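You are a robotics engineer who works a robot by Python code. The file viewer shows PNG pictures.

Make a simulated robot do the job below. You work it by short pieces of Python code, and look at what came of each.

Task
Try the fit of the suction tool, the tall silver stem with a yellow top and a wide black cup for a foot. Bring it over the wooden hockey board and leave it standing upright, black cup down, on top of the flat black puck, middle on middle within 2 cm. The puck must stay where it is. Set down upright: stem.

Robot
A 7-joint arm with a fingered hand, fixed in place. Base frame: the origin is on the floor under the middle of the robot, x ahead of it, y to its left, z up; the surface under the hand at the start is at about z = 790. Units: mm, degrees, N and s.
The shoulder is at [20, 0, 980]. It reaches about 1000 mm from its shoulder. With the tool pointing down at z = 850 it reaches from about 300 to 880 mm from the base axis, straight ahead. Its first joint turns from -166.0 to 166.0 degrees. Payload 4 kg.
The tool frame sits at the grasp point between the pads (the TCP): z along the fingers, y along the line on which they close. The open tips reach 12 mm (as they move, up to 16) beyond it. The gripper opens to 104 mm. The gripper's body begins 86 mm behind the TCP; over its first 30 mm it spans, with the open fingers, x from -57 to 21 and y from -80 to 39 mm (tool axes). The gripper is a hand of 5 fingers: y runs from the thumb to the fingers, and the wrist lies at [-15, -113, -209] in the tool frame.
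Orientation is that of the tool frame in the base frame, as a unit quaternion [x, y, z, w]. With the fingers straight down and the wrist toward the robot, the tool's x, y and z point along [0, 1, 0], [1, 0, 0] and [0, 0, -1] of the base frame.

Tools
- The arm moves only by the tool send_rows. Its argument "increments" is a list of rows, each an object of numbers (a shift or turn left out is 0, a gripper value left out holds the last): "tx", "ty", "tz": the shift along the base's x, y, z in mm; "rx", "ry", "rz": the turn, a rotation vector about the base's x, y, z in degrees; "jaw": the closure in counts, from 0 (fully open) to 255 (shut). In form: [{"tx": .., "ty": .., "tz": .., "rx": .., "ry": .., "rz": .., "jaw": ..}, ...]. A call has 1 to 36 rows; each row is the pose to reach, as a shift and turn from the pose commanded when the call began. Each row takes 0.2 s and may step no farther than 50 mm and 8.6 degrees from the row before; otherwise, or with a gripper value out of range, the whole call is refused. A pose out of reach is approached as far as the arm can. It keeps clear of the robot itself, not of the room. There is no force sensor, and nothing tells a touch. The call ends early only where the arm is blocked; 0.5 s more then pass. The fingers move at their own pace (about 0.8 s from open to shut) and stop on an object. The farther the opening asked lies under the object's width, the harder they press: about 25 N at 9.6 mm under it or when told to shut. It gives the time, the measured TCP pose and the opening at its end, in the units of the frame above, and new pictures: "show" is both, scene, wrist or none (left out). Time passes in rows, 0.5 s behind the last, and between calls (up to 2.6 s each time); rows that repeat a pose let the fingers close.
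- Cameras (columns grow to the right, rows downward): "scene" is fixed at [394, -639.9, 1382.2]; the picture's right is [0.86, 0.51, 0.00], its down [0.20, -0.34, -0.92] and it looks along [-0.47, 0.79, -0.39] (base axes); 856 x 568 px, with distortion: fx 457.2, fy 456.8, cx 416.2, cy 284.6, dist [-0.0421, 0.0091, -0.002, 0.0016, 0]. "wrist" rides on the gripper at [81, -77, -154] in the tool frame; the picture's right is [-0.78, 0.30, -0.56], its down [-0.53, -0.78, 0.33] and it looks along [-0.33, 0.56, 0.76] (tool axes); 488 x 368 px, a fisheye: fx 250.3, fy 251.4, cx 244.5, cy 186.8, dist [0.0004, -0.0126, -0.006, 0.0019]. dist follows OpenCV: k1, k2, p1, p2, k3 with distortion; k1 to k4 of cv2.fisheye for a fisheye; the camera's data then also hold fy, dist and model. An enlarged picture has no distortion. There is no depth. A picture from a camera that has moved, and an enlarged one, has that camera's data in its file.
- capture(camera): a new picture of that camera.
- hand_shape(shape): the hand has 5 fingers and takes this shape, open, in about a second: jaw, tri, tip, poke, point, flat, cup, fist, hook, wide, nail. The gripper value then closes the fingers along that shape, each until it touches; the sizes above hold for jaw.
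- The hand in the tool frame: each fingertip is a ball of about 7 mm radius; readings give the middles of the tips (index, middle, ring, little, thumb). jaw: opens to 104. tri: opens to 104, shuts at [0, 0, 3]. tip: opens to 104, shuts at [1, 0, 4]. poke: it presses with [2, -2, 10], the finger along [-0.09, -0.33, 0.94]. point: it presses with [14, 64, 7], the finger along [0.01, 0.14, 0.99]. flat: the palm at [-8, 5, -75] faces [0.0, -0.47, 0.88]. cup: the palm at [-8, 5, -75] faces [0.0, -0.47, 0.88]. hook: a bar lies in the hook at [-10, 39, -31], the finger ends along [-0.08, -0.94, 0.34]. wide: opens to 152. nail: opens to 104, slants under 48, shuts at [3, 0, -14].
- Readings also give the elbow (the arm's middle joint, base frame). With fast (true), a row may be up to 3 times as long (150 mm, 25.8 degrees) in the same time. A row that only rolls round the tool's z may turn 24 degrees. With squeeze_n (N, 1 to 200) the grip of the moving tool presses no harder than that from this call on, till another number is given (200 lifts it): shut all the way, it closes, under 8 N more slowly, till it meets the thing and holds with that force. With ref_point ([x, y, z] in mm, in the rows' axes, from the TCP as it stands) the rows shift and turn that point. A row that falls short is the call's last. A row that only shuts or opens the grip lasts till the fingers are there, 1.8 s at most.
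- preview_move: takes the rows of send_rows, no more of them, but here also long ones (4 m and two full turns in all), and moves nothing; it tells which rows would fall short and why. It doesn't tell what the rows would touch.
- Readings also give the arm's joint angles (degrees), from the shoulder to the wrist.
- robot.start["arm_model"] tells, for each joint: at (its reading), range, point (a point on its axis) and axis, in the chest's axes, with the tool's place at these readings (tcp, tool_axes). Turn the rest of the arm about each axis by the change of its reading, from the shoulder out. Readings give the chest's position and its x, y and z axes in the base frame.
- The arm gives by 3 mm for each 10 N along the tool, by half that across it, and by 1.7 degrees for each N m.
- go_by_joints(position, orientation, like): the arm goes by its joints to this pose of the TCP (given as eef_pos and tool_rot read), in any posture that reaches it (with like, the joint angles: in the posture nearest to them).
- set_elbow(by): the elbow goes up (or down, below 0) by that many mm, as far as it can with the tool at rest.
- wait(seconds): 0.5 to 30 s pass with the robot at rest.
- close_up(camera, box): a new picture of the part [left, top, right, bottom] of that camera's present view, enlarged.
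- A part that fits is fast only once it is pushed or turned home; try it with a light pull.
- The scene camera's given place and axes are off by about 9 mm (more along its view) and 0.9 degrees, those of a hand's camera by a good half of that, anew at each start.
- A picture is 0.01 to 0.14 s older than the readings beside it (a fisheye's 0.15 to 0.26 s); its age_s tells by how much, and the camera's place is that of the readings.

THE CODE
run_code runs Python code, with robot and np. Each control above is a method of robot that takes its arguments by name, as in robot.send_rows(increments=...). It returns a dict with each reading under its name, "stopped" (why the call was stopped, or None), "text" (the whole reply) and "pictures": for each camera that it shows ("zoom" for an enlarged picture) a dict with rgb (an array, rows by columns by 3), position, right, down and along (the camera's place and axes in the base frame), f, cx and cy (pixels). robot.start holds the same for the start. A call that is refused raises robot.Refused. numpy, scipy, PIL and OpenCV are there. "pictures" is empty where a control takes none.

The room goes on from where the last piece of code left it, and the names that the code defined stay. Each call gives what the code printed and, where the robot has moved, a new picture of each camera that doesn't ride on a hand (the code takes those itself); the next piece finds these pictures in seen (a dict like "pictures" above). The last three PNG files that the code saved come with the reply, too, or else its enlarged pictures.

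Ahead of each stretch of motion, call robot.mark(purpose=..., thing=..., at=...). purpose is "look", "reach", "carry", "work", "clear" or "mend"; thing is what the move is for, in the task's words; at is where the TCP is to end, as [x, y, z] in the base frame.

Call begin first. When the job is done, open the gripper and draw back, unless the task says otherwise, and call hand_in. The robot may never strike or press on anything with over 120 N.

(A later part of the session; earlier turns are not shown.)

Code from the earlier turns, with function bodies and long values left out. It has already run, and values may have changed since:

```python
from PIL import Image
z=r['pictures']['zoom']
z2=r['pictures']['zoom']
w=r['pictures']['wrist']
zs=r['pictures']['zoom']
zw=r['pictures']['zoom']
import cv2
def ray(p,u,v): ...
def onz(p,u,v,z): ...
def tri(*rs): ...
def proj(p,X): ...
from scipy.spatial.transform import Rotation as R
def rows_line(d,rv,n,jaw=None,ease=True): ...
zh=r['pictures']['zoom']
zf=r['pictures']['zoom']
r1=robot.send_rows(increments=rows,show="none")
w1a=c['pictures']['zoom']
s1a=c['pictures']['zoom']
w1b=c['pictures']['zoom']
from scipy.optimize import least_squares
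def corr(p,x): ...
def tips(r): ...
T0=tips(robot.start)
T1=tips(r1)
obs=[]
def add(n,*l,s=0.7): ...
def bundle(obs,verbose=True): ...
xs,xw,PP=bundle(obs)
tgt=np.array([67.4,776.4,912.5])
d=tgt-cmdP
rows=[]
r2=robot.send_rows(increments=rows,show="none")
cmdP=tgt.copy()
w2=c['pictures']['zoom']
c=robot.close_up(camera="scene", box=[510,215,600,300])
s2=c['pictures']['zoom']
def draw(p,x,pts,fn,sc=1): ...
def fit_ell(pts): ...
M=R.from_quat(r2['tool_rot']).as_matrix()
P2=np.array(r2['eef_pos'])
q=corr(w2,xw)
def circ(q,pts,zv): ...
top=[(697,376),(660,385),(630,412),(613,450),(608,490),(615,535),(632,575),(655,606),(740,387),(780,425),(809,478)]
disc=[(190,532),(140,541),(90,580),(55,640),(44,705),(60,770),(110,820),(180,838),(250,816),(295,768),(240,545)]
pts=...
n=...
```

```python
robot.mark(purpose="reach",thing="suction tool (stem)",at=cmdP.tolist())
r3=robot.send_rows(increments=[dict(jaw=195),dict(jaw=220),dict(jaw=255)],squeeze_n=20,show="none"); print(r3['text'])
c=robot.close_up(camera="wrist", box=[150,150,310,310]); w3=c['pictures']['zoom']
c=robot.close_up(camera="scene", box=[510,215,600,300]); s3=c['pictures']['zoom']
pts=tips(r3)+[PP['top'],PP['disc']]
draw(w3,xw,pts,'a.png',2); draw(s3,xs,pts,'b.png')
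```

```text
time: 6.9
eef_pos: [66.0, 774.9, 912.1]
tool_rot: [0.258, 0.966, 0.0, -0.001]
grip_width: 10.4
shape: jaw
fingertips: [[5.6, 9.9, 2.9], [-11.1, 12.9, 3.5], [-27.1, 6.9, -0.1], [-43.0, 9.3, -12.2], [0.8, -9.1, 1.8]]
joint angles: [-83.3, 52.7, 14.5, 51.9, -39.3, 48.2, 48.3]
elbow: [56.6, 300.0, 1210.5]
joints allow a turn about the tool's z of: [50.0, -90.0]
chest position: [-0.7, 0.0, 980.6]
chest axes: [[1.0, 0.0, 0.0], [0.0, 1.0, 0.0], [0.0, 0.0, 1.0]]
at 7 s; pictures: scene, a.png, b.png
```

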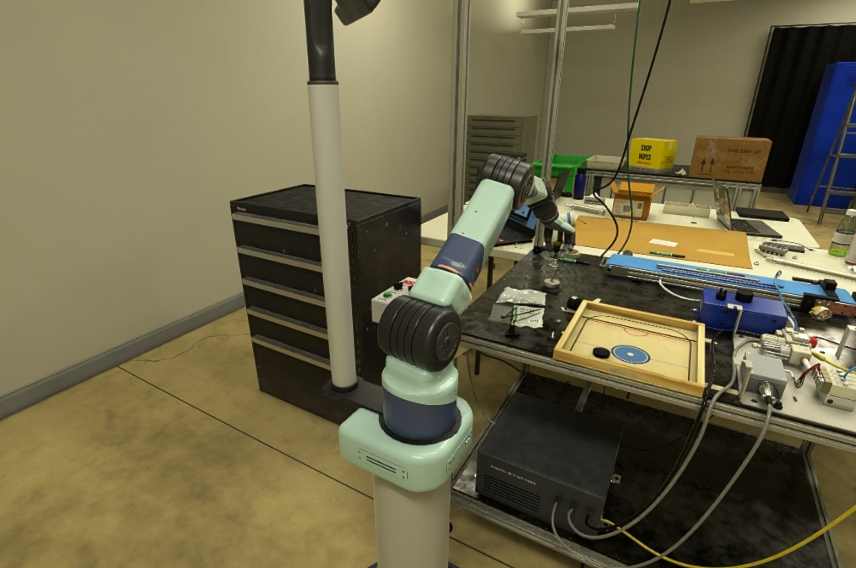

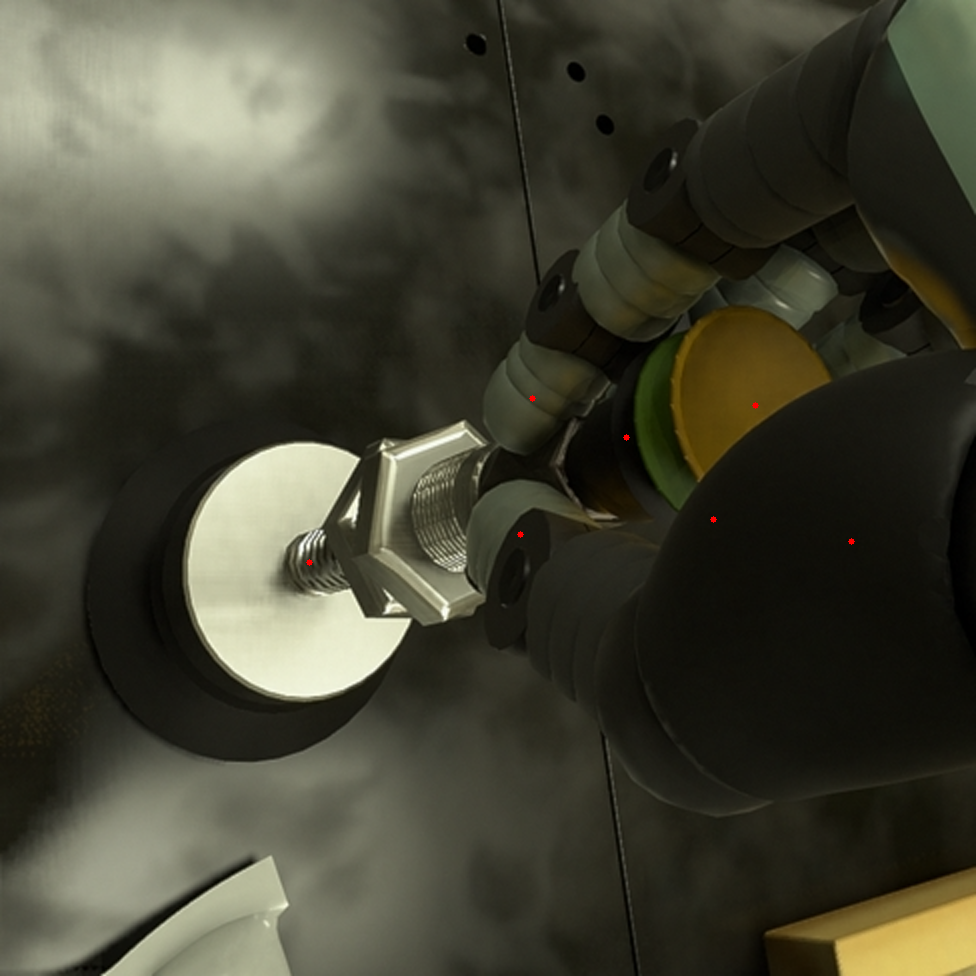

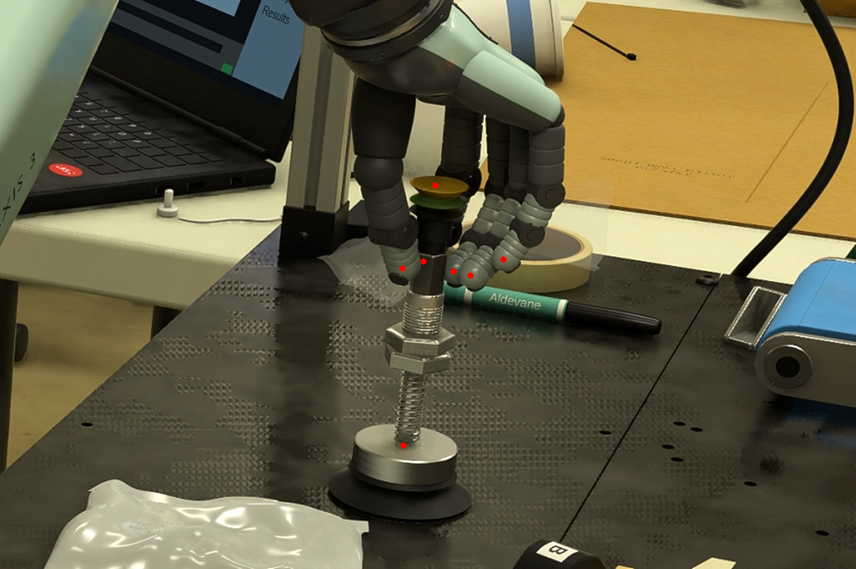

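```python
tgt=cmdP+[0,0,70]
robot.mark(purpose="carry",thing="suction tool (stem)",at=tgt.tolist())
r4=robot.send_rows(increments=[dict(tz=v) for v in (5,16,33,52,65,70)],show="none"); print(r4['text']); cmdP=tgt.copy()
c=robot.close_up(camera="wrist", box=[150,150,310,310]); w4=c['pictures']['zoom']
c=robot.close_up(camera="scene", box=[510,195,600,280]); s4=c['pictures']['zoom']
dl=np.array(r4['eef_pos'])-np.array(r3['eef_pos'])
pts=tips(r4)+[PP['top']+dl,PP['disc']+dl]
draw(w4,xw,pts,'a.png',2); draw(s4,xs,pts,'b.png')
```

```text
time: 8.5
eef_pos: [68.3, 774.8, 982.1]
tool_rot: [0.259, 0.966, -0.001, 0.0]
grip_width: 9.6
shape: jaw
fingertips: [[4.8, 9.6, 3.2], [-11.1, 12.9, 3.5], [-27.1, 6.9, -0.1], [-43.0, 9.3, -12.2], [0.8, -9.1, 1.8]]
joint angles: [-83.1, 50.6, 16.3, 45.2, -36.8, 56.2, 43.0]
elbow: [54.4, 289.4, 1218.5]
joints allow a turn about the tool's z of: [40.0, -80.0]
chest position: [-0.7, 0.0, 980.6]
chest axes: [[1.0, 0.0, 0.0], [0.0, 1.0, -0.0001], [0.0, 0.0001, 1.0]]
at 8 s; pictures: scene, a.png, b.png
```

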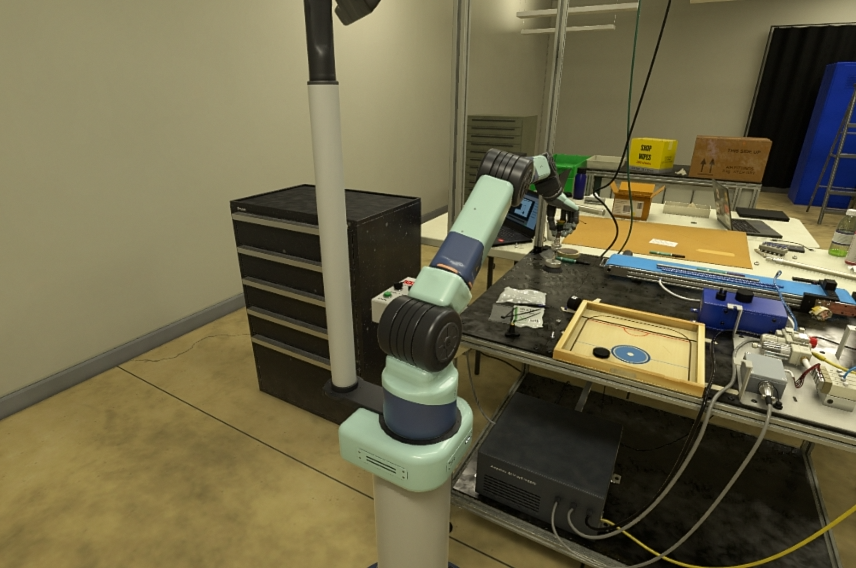

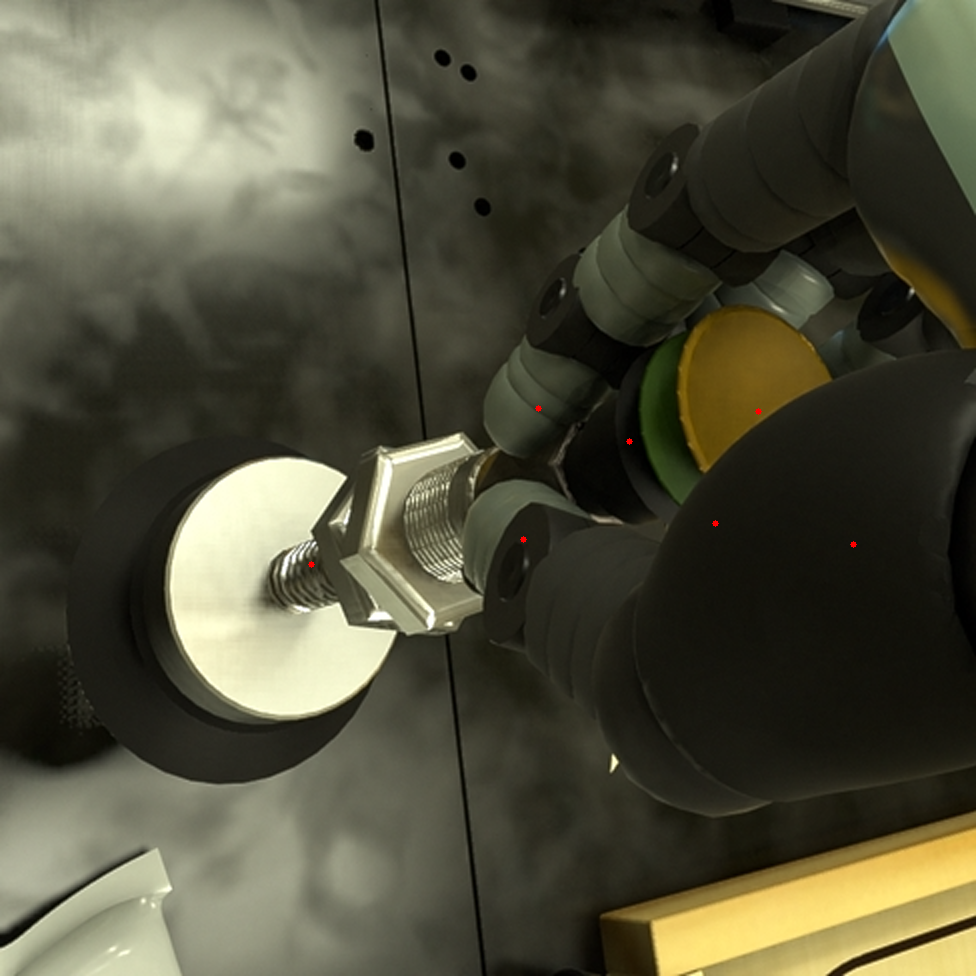

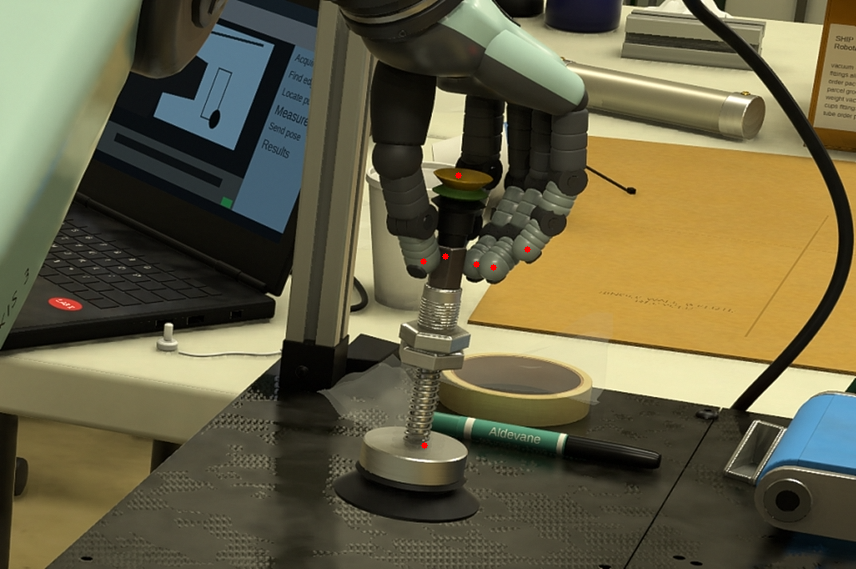

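```python
def circ3(q,pts,C0,nrm,rad=None):
    # circle on the plane through C0 with normal nrm
    e1=np.cross(nrm,[0,1,0]);e1/=np.linalg.norm(e1);e2=np.cross(nrm,e1)
    X=[]
    for u,v in pts:
        o,d=ray(q,u,v); P=o+d*((C0-o)@nrm)/(d@nrm); X.append([(P-C0)@e1,(P-C0)@e2])
    X=np.array(X);A=np.c_[2*X,np.ones(len(X))]; s=np.linalg.lstsq(A,(X**2).sum(1),rcond=None)[0]
    return C0+s[0]*e1+s[1]*e2,np.sqrt(s[2]+s[:2]@s[:2])
h=lambda L:[((u+.5)/2-.5,(v+.5)/2-.5) for u,v in L]
def axis(r,w_,topw,discw,s_,tops,discs,ztop,label=''):
    M=R.from_quat(r['tool_rot']).as_matrix(); P=np.array(r['eef_pos']); qw=corr(w_,xw); qs=corr(s_,xs)
    n=np.array([0,0,1.]); Ct=np.array([P[0],P[1],ztop]); Cd=Ct-133.4*n
    for _ in range(4):
        Ct,rt=circ3(qw,topw,Ct,n); Cd,rd=circ3(qw,discw,Cd,n); n=(Ct-Cd)/np.linalg.norm(Ct-Cd)
    print(label,'wrist: top',Ct.round(1),round(rt,1),'disc',Cd.round(1),round(rd,1),'axis',n.round(4),'tool top',(M.T@(Ct-P)).round(1),'tool disc',(M.T@(Cd-P)).round(1))
    o=qw['position']
    Xt=tri((o,(Ct-o)/np.linalg.norm(Ct-o)),ray(qs,*tops)); Xd=tri((o,(Cd-o)/np.linalg.norm(Cd-o)),ray(qs,*discs))
    n2=(Xt[0]-Xd[0]); print('   tri',Xt,Xd,np.linalg.norm(n2).round(1),(n2/np.linalg.norm(n2)).round(4))
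    return Ct,Cd,n
axis(r2,w2,h(top),h(disc),s2,(435,186),(403,446),951,'free')
top3=[(745,306),(712,314),(686,337),(672,370),(671,405),(680,445),(697,479),(785,320),(812,346),(830,376)]
disc3=[(303,442),(255,451),(210,487),(190,535),(187,580),(203,637),(245,682),(305,698),(365,678),(410,622),(358,457)]
axis(r3,w3,h(top3),h(disc3),s3,(440,185),(405,445),951,'gripped')
top4=[(748,306),(716,313),(692,333),(679,365),(678,400),(687,438),(704,471),(787,319),(814,346),(832,376)]
disc4=[(280,457),(235,466),(190,502),(170,550),(167,597),(183,655),(225,701),(287,718),(350,696),(395,634),(344,477)]
Ct,Cd,nn=axis(r4,w4,h(top4),h(disc4),s4,(463,177),(415,446),1021,'lifted')
draw(w4,xw,[Cd+23.7*(np.cos(a)*np.cross(nn,[0,1,0])+np.sin(a)*np.cross(nn,np.cross(nn,[0,1,0]))) for a in np.arange(0,6.28,.3)]+[Ct+13.3*(np.cos(a)*np.cross(nn,[0,1,0])+np.sin(a)*np.cross(nn,np.cross(nn,[0,1,0]))) for a in np.arange(0,6.28,.3)],'a.png',2)
```

```text
free wrist: top [ 68.1 772.6 951. ] 13.2 disc [ 68.6 773.1 817.6] 23.7 axis [-0.0038 -0.0036  1.    ] tool top [ -2.8  -0.8 -39.1] tool disc [-3.3 -0.3 94.3]
   tri (array([ 69.8, 773.2, 950.3]), [0.8, 0.8]) (array([ 69.4, 773.4, 817.7]), [0.8, 0.8]) 132.6 [ 0.003  -0.0015  1.    ]
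gripped wrist: top [ 70.6 774.4 951. ] 13.4 disc [ 69.6 775.1 817.6] 24.1 axis [ 0.0073 -0.0054  1.    ] tool top [ -4.1   1.8 -38.9] tool disc [-3.2  2.  94.5]
   tri (array([ 71.7, 774.8, 950.8]), [0.7, 0.7]) (array([ 70.1, 775.3, 817.8]), [0.6, 0.6]) 133.0 [ 0.012  -0.0038  0.9999]
lifted wrist: top [  73.4  775.2 1021. ] 13.4 disc [ 67.4 772.6 887.6] 24.3 axis [0.0444 0.0196 0.9988] tool top [ -4.2   2.8 -38.9] tool disc [-0.3 -2.2 94.5]
   tri (array([  74.6,  775.5, 1020. ]), [0.2, 0.2]) (array([ 68. , 772.8, 887.3]), [0.4, 0.4]) 132.9 [0.0497 0.0203 0.9986]
at 8 s; pictures: a.png
```

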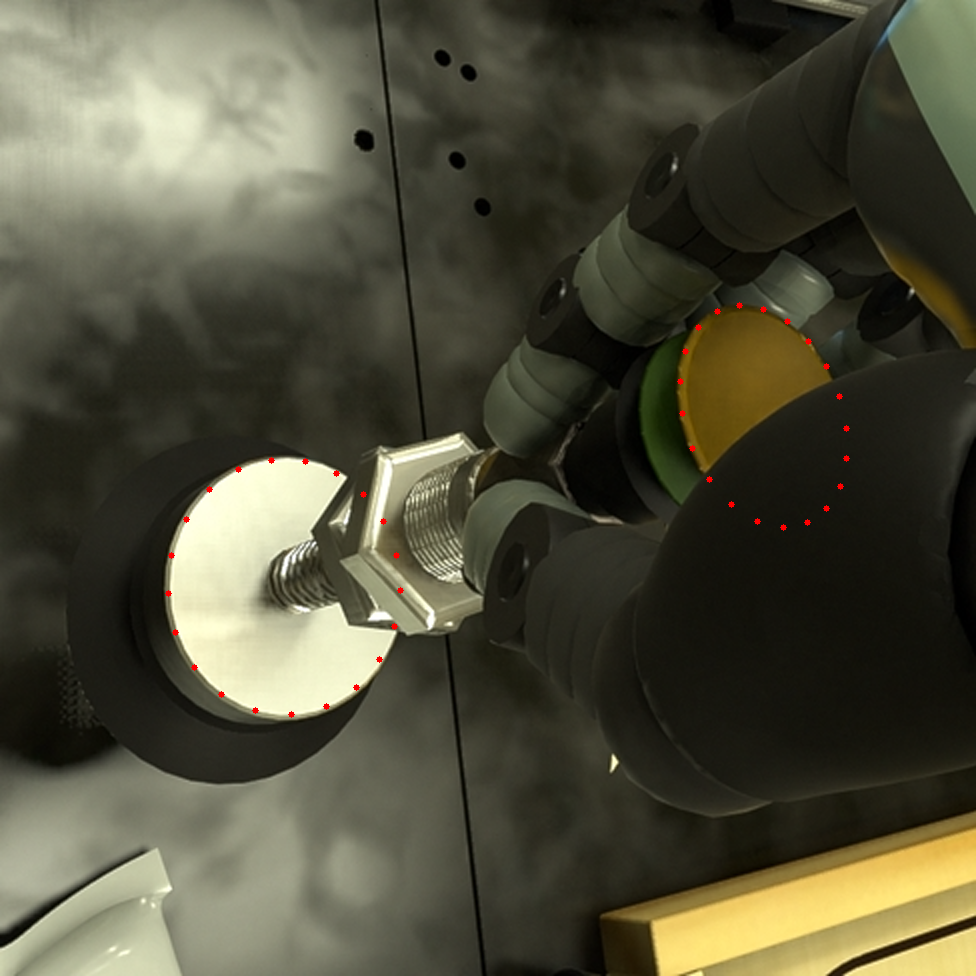

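```python
nn=np.array([0.047,0.021,1.]);nn/=np.linalg.norm(nn)
rv=np.cross(nn,[0,0,1.]); Rc=R.from_rotvec(rv)
foot=np.array([74,775.4,1020.5])-160.7*nn
off=Rc.apply(foot-np.array(r4['eef_pos'])); print(off)
print('rim',tri(ray(corr(z2,xs),92,299),ray(corr(zw,xw),319,427)), 'inner front',onz(corr(zw,xw),351,303,818), onz(corr(zw,xw),392,190,818))
tgt=PP['puck']+[0,0,30]-off
d=tgt-cmdP; n=14; rows=[]
for i in range(1,n+1):
    s=i/n; e=3*s*s-2*s**3; ez=max(0,(s-0.55)/0.45); ez=3*ez*ez-2*ez**3
    a=np.degrees(rv)*e
    rows.append(dict(tx=d[0]*e,ty=d[1]*e,tz=d[2]*ez,rx=a[0],ry=a[1]))
p=robot.preview_move(increments=rows); print(p['text'])
if p['text'].startswith('every row'):
    robot.mark(purpose="carry",thing="suction tool (stem)",at=tgt.round(1).tolist())
    r5=robot.send_rows(increments=rows,show="none"); print(r5['text']); cmdP=tgt.copy(); print(cmdP)
    c=robot.close_up(camera="wrist", box=[150,150,310,310]); w5=c['pictures']['zoom']
    c=robot.close_up(camera="scene", box=[555,265,665,375]); s5=c['pictures']['zoom']
    pts=[PP['puck'],PP['spot'],PP['bL']]
    draw(w5,xw,pts,'a.png',2); draw(s5,xs,pts,'b.png',1.5)
```

```text
[   3.88848099   -0.20940211 -122.07072861]
rim (array([191.6, 350.1, 816.1]), [0.7, 0.7]) inner front [271.0719016  363.95676502 818.        ] [362.74050347 368.87809833 818.        ]
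every row is in reach
fingertips at the last pose, as now bent (base frame): [[287.0, 433.0, 952.0], [302.0, 427.0, 952.0], [313.0, 414.0, 956.0], [327.0, 408.0, 968.0], [280.0, 414.0, 953.0]]
time: 11.8
eef_pos: [285.8, 421.1, 954.8]
tool_rot: [0.257, 0.966, 0.014, 0.02]
grip_width: 9.6
shape: jaw
fingertips: [[5.8, 8.0, 3.8], [-11.1, 12.9, 3.5], [-27.1, 6.9, -0.1], [-43.0, 9.3, -12.2], [-0.1, -9.1, 1.4]]
joint angles: [-34.1, 8.6, 23.5, 113.2, -6.8, 19.9, 1.0]
elbow: [66.2, 30.7, 1354.7]
joints allow a turn about the tool's z of: [0.0, 0.0]
chest position: [-0.7, 0.0, 980.6]
chest axes: [[1.0, 0.0, 0.0], [0.0, 1.0, 0.0], [0.0, 0.0, 1.0]]
[285.75880236 422.52766404 954.87626186]
at 12 s; pictures: scene, a.png, b.png
```

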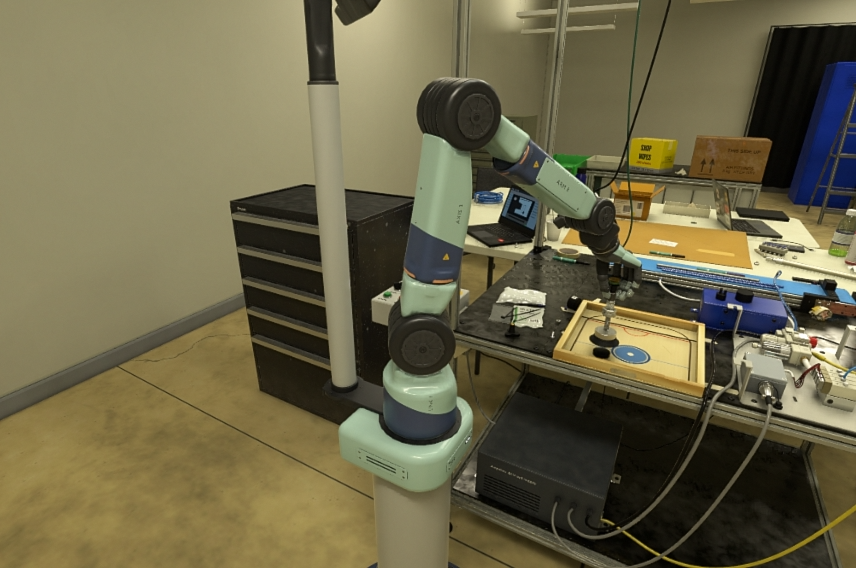

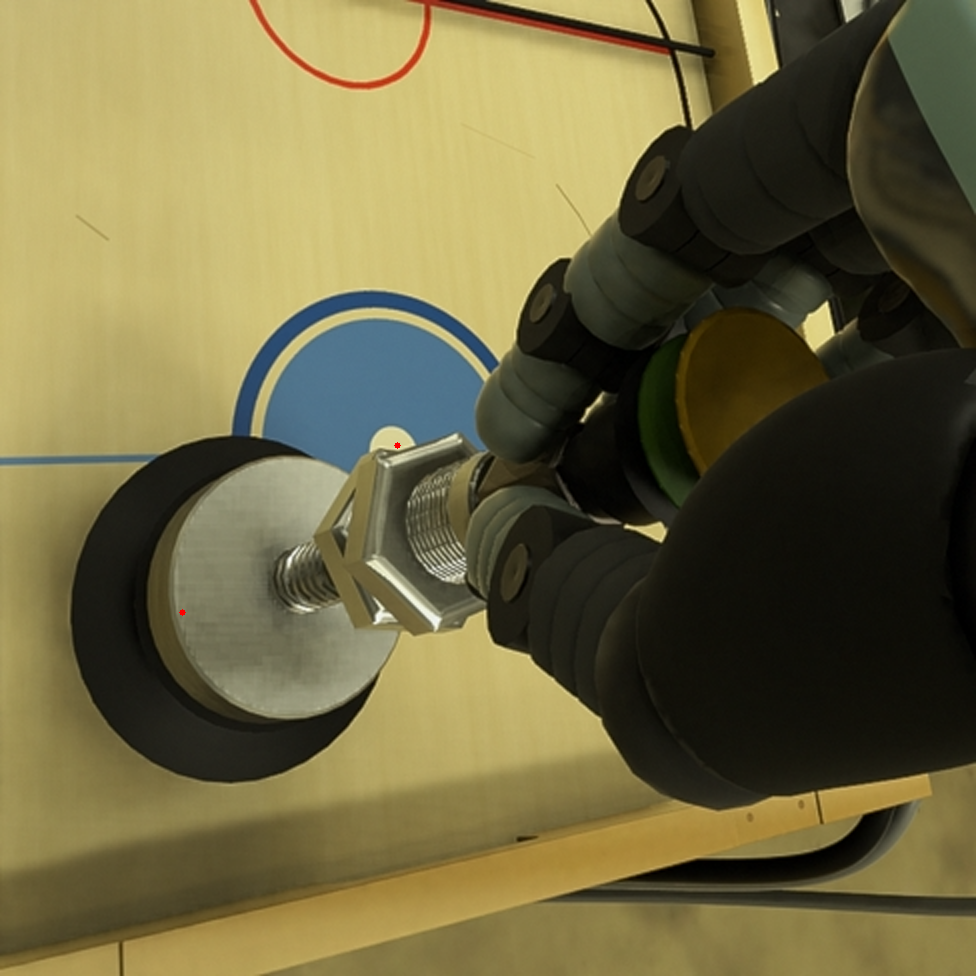

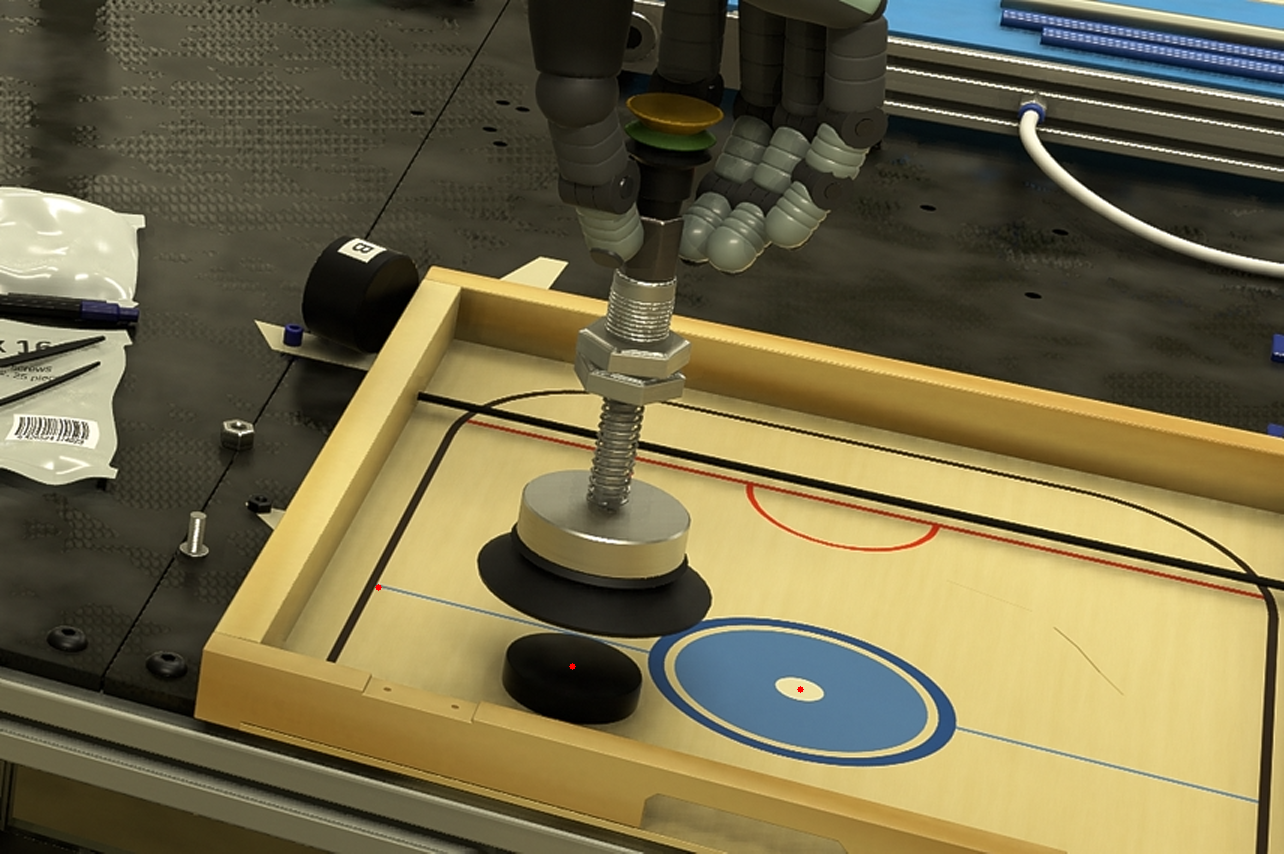

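```python
top5=[(748,308),(716,315),(691,335),(678,365),(676,400),(685,440),(701,475),(787,321),(813,348),(830,378)]
disc5=[(282,456),(238,465),(194,500),(174,550),(172,597),(188,655),(229,701),(290,719),(352,697),(399,634),(346,474)]
g=lambda u,v:((u+.5)/1.5-.5,(v+.5)/1.5-.5)
Ct,Cd,nn=axis(r5,w5,h(top5),h(disc5),s5,g(675,110),g(606,510),994,'hover')
qs=corr(s5,xs); qw=corr(w5,xw)
print('spot by wrist',onz(qw,393/2,446/2,793.6),PP['spot'])
c=robot.close_up(camera="scene", box=[578,322,632,364]); s5a=c['pictures']['zoom']
Image.fromarray(s5a['rgb']).save('a.png')
Image.fromarray((255*(s5a['rgb']/255.)**0.45).astype('uint8')).save('b.png')
fw=[(235,436),(160,454),(100,515),(72,600),(85,685),(135,752),(225,782),(300,764),(350,724)]
Cf,rf=circ3(qw,h(fw),Cd-26*nn,nn); print('foot by wrist',Cf.round(1),rf)
```

```text
hover wrist: top [288.5 420.9 994. ] 13.4 disc [290.  420.7 860.6] 24.4 axis [-0.011   0.0014  0.9999] tool top [ -3.7   2.6 -39. ] tool disc [-0.9 -1.8 94.3]
   tri (array([290.3, 421.4, 993.2]), [0.7, 0.7]) (array([291.1, 421. , 859.8]), [0.6, 0.6]) 133.4 [-0.006  0.003  1.   ]
spot by wrist [352.24906189 460.77914146 793.6       ] [353.39435329 461.13318966 793.63216647]
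foot by wrist [290.6 420.5 834.6] 34.446471301185845
at 12 s; pictures: a.png, b.png
```

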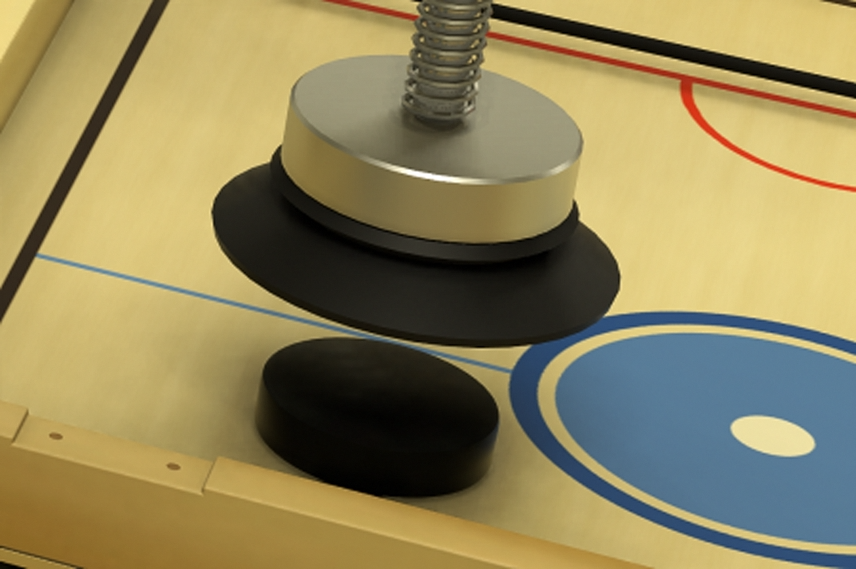

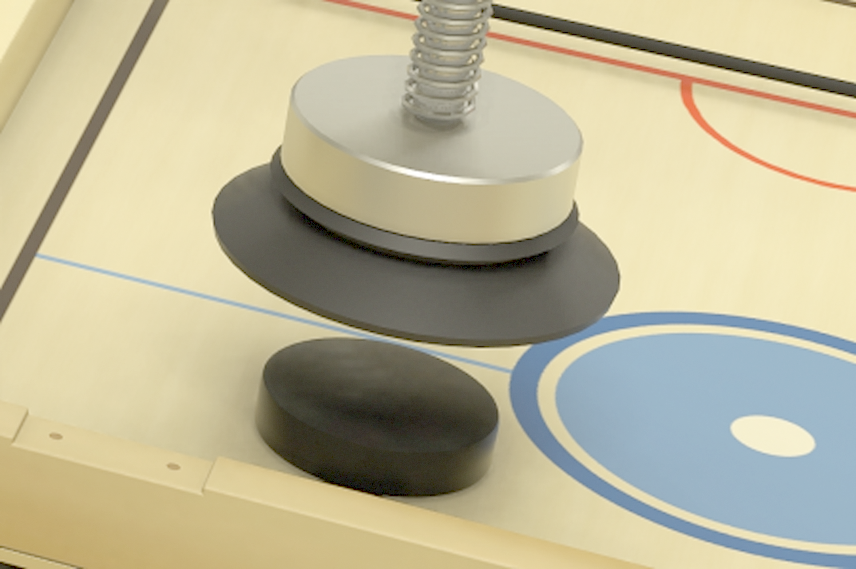

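```python
qa=corr(s5a,xs); Z=np.array([0,0,1.])
pb=[(255,418),(264,441),(290,464),(330,483),(410,496),(455,491),(482,476),(492,458)]
pt=[(263,372),(278,350),(310,339),(350,337),(400,344),(450,364),(485,390),(498,415)]
Cb,rb=circ3(qa,pb,np.array([290,422,793.6]),Z); print('puck bottom',Cb.round(1),rb)
for zz in (802,803,804,805,806): 
    C,rr=circ3(qa,pt,np.array([290,422,zz*1.]),Z); print(zz,C.round(1),round(rr,1))
cup=[(212,218),(222,250),(262,287),(320,316),(400,339),(480,347),(550,339),(600,318),(619,285)]
for zz in (831,832,833,834,835):
    C,rr=circ3(qa,cup,np.array([290,422,zz*1.]),Z); print('cup',zz,C.round(1),round(rr,1))
# puck in first wrist picture
q0=corr(zw,xw); m=(zw['rgb'].astype(int).sum(2)<130).astype('uint8'); m[:205]=0;m[290:]=0;m[:,:245]=0;m[:,325:]=0
cn=max(cv2.findContours(m,cv2.RETR_EXTERNAL,cv2.CHAIN_APPROX_NONE)[0],key=len)[:,0]
print('puck wrist0',circ3(q0,cn.tolist(),np.array([290,422,799.]),Z))
```

```text
puck bottom [290.  423.7 793.6] 20.23571041545865
802 [289.7 425.5 802. ] 20.0
803 [289.9 423.7 803. ] 20.0
804 [290.1 421.9 804. ] 20.0
805 [290.2 420.  805. ] 19.9
806 [290.4 418.2 806. ] 19.9
cup 831 [290.7 427.8 831. ] 34.4
cup 832 [290.9 425.9 832. ] 34.3
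cup 833 [291.1 423.9 833. ] 34.3
cup 834 [291.2 422.  834. ] 34.2
cup 835 [291.4 420.1 835. ] 34.1
puck wrist0 (array([290.889368  , 422.27653594, 799.        ]), np.float64(20.493187990291805))
at 12 s; pictures: none, as the robot has not moved
```

```python
d=np.array([-1.2,1.2,-31.0]); tgt=cmdP+d
robot.mark(purpose="carry",thing="suction tool (stem)",at=tgt.round(1).tolist())
rows=[dict(tx=d[0]*a,ty=d[1]*a,tz=d[2]*b) for a,b in ((.4,.2),(.8,.5),(1,.75),(1,.9),(1,1))]
r6=robot.send_rows(increments=rows,show="none"); print(r6['text']); cmdP=tgt.copy(); print(cmdP)
c=robot.close_up(camera="wrist", box=[150,150,310,310]); w6=c['pictures']['zoom']
c=robot.close_up(camera="scene", box=[555,265,665,375]); s6=c['pictures']['zoom']
c=robot.close_up(camera="scene", box=[578,322,632,364]); s6a=c['pictures']['zoom']
def ring(C,r): return [np.array(C)+r*np.array([np.cos(a),np.sin(a),0]) for a in np.arange(0,6.28,.3)]
draw(w6,xw,[PP['spot']],'a.png',2); draw(s6,xs,[[290,423,803.4+160.6]],'b.png',1.5)
tmp=dict(s6a); tmp['rgb']=(255*(s6a['rgb']/255.)**0.5).astype('uint8'); draw(tmp,xs,ring([290,423,803.4],34.3),'c.png')
```

```text
time: 13.0
eef_pos: [285.1, 423.2, 924.6]
tool_rot: [0.257, 0.966, 0.014, 0.02]
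grip_width: 10.2
shape: jaw
fingertips: [[5.8, 8.0, 3.8], [-10.7, 12.7, 3.6], [-27.1, 6.9, -0.1], [-43.0, 9.3, -12.2], [-0.1, -9.1, 1.4]]
joint angles: [-37.2, 11.4, 20.8, 115.2, -11.5, 15.2, 5.7]
elbow: [81.1, 46.1, 1354.1]
joints allow a turn about the tool's z of: [0.0, 0.0]
chest position: [-0.7, 0.0, 980.6]
chest axes: [[1.0, 0.0, 0.0], [0.0, 1.0, 0.0], [0.0, 0.0, 1.0]]
[284.55880236 423.72766404 923.87626186]
at 13 s; pictures: scene, a.png, b.png, c.png
```

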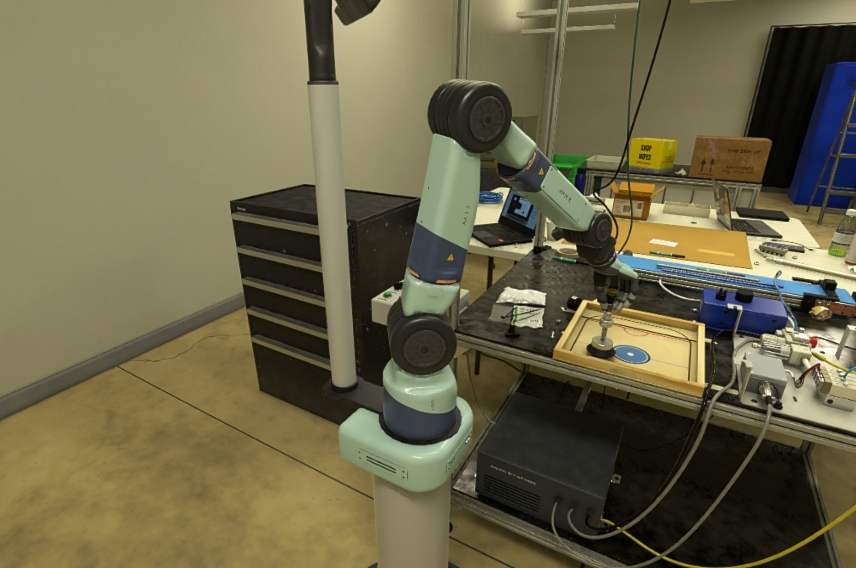

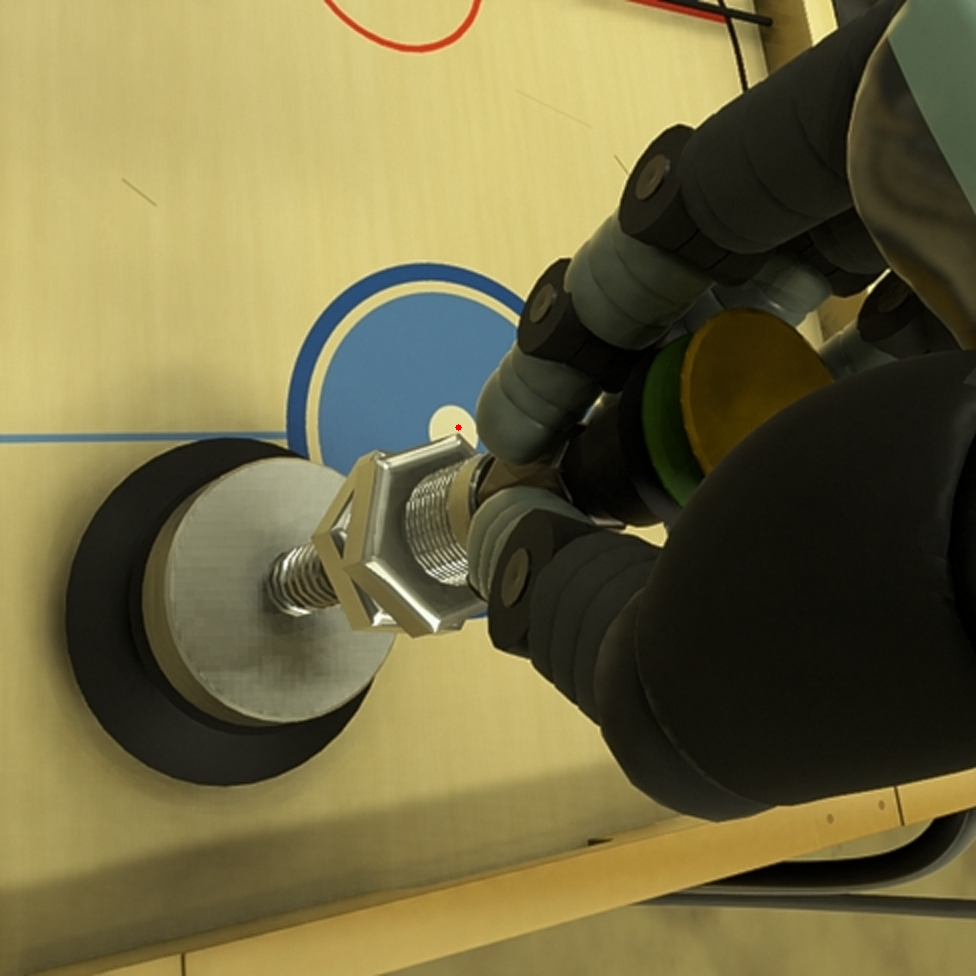

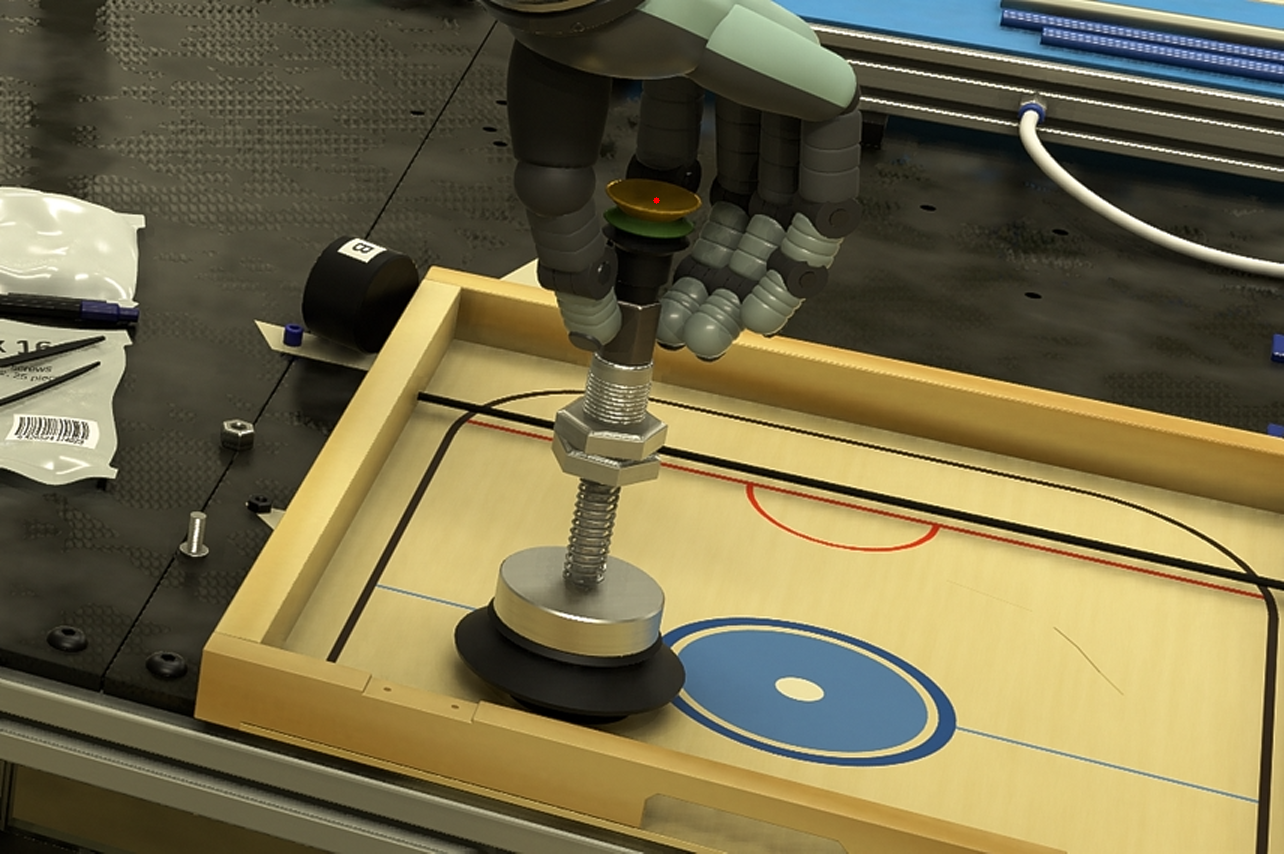

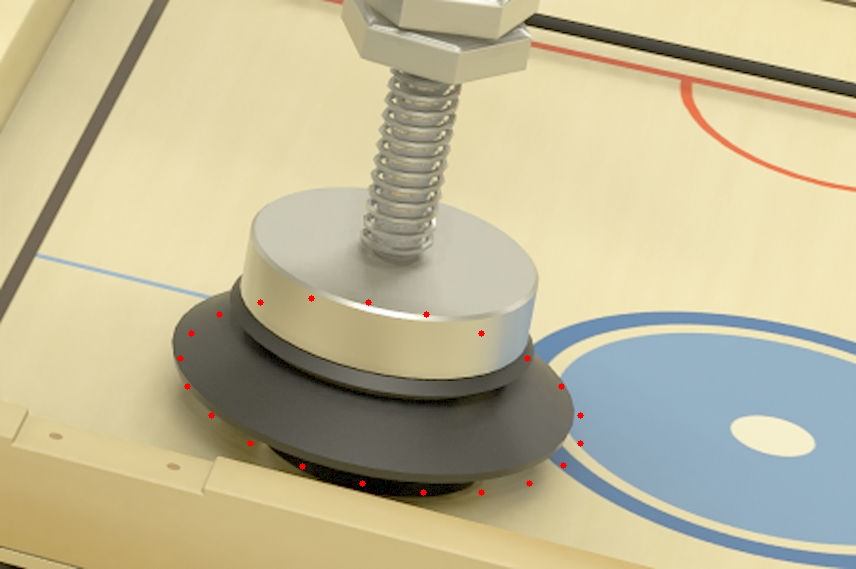

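```python
top6=[(752,309),(720,316),(695,336),(682,366),(681,402),(689,440),(705,474),(790,322),(816,349),(834,380)]
disc6=[(278,458),(234,467),(190,502),(169,552),(167,599),(183,657),(224,703),(286,722),(348,700),(394,637),(342,476)]
Ct,Cd,nn=axis(r6,w6,h(top6),h(disc6),s6,g(654,196),g(582,586),965,'down')
qa=corr(s6a,xs)
cup6=[(173,345),(183,378),(222,415),(280,446),(360,472),(435,481),(505,473),(555,450),(573,415)]
for zz in (803,804,805,806):
    C,rr=circ3(qa,cup6,np.array([290,422,zz*1.]),Z); print('cup',zz,C.round(1),round(rr,1))
# disc image shift in the scene camera, hover -> down
def dfit(p,pts,zz): return circ3(corr(p,xs),pts,np.array([290,422,zz*1.]),Z)
def silver(p):
    a=p['rgb'].astype(float); return a
A=cv2.cvtColor(s5a['rgb'],cv2.COLOR_RGB2GRAY);B=cv2.cvtColor(s6a['rgb'],cv2.COLOR_RGB2GRAY)
t=A[150:270,330:540]; m=cv2.matchTemplate(B,t,cv2.TM_CCOEFF_NORMED); _,v,_,l=cv2.minMaxLoc(m); print(v,l[0]-330,l[1]-150)
X=np.array([291,397,850.]); 
for dz in (28,29,30,31): print(dz,(proj(qa,X+[-1.2,1.2,-dz])-proj(qa,X)).round(1))
print(np.array(r6['eef_pos'])-np.array(r5['eef_pos']))
ov=np.concatenate([w5['rgb'][140:400,20:430],w6['rgb'][140:400,20:430]],0)
df=np.stack([cv2.cvtColor(w5['rgb'],cv2.COLOR_RGB2GRAY)]+[cv2.cvtColor(w6['rgb'],cv2.COLOR_RGB2GRAY)]*2,2)
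Image.fromarray((255*(df/255.)**0.6).astype('uint8')).resize((976,976),Image.LANCZOS).save('a.png')
```

```text
down wrist: top [287.7 422.6 965. ] 13.3 disc [288.  422.4 831.6] 24.3 axis [-0.0018  0.0012  1.    ] tool top [ -3.8   2.3 -40.2] tool disc [ 0.1 -2.7 93. ]
   tri (array([288.8, 422.9, 964.6]), [0.5, 0.5]) (array([288.3, 422.5, 831.4]), [0.2, 0.2]) 133.2 [0.0038 0.003  1.    ]
cup 803 [287.9 427.6 803. ] 34.2
cup 804 [288.1 425.8 804. ] 34.1
cup 805 [288.3 423.9 805. ] 34.1
cup 806 [288.5 422.1 806. ] 34.0
0.9781200289726257 -42 136
28 [-30.5 133.3]
29 [-31.4 138.2]
30 [-32.2 143.1]
31 [-33.1 148. ]
[ -0.7   2.1 -30.2]
at 13 s; pictures: a.png
```

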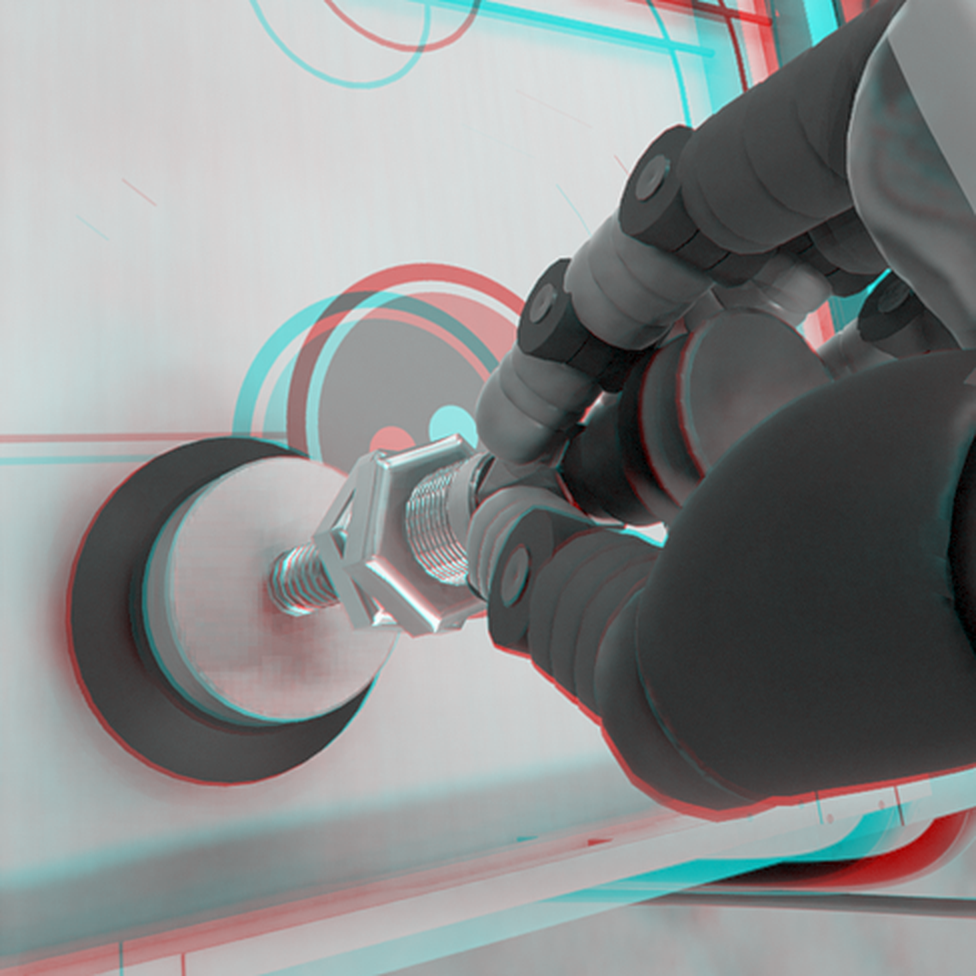

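```python
robot.mark(purpose="clear",thing="suction tool (stem)",at=cmdP.round(1).tolist())
r7=robot.send_rows(increments=[dict(jaw=j) for j in (228,205,170,120)],show="none"); print(r7['text'])
c=robot.close_up(camera="wrist", box=[150,150,310,310]); w7=c['pictures']['zoom']
c=robot.close_up(camera="scene", box=[555,265,665,375]); s7=c['pictures']['zoom']
draw(w7,xw,[PP['spot']],'a.png',2); draw(s7,xs,[[290,423,803.4+160.6]],'b.png',1.5)
```

```text
time: 15.2
eef_pos: [284.3, 423.0, 923.4]
tool_rot: [0.257, 0.966, 0.014, 0.02]
grip_width: 54.0
shape: jaw
fingertips: [[5.6, 35.3, 3.9], [-10.9, 34.4, 3.6], [-27.2, 34.7, 0.3], [-42.0, 36.9, -12.0], [-0.2, -36.1, 2.7]]
joint angles: [-37.5, 11.6, 20.6, 115.3, -11.9, 14.9, 5.9]
elbow: [81.6, 45.2, 1351.9]
joints allow a turn about the tool's z of: [0.0, 0.0]
chest position: [-0.7, 0.0, 980.6]
chest axes: [[1.0, 0.0, 0.0], [0.0, 1.0, 0.0], [0.0, 0.0, 1.0]]
at 15 s; pictures: scene, a.png, b.png
```

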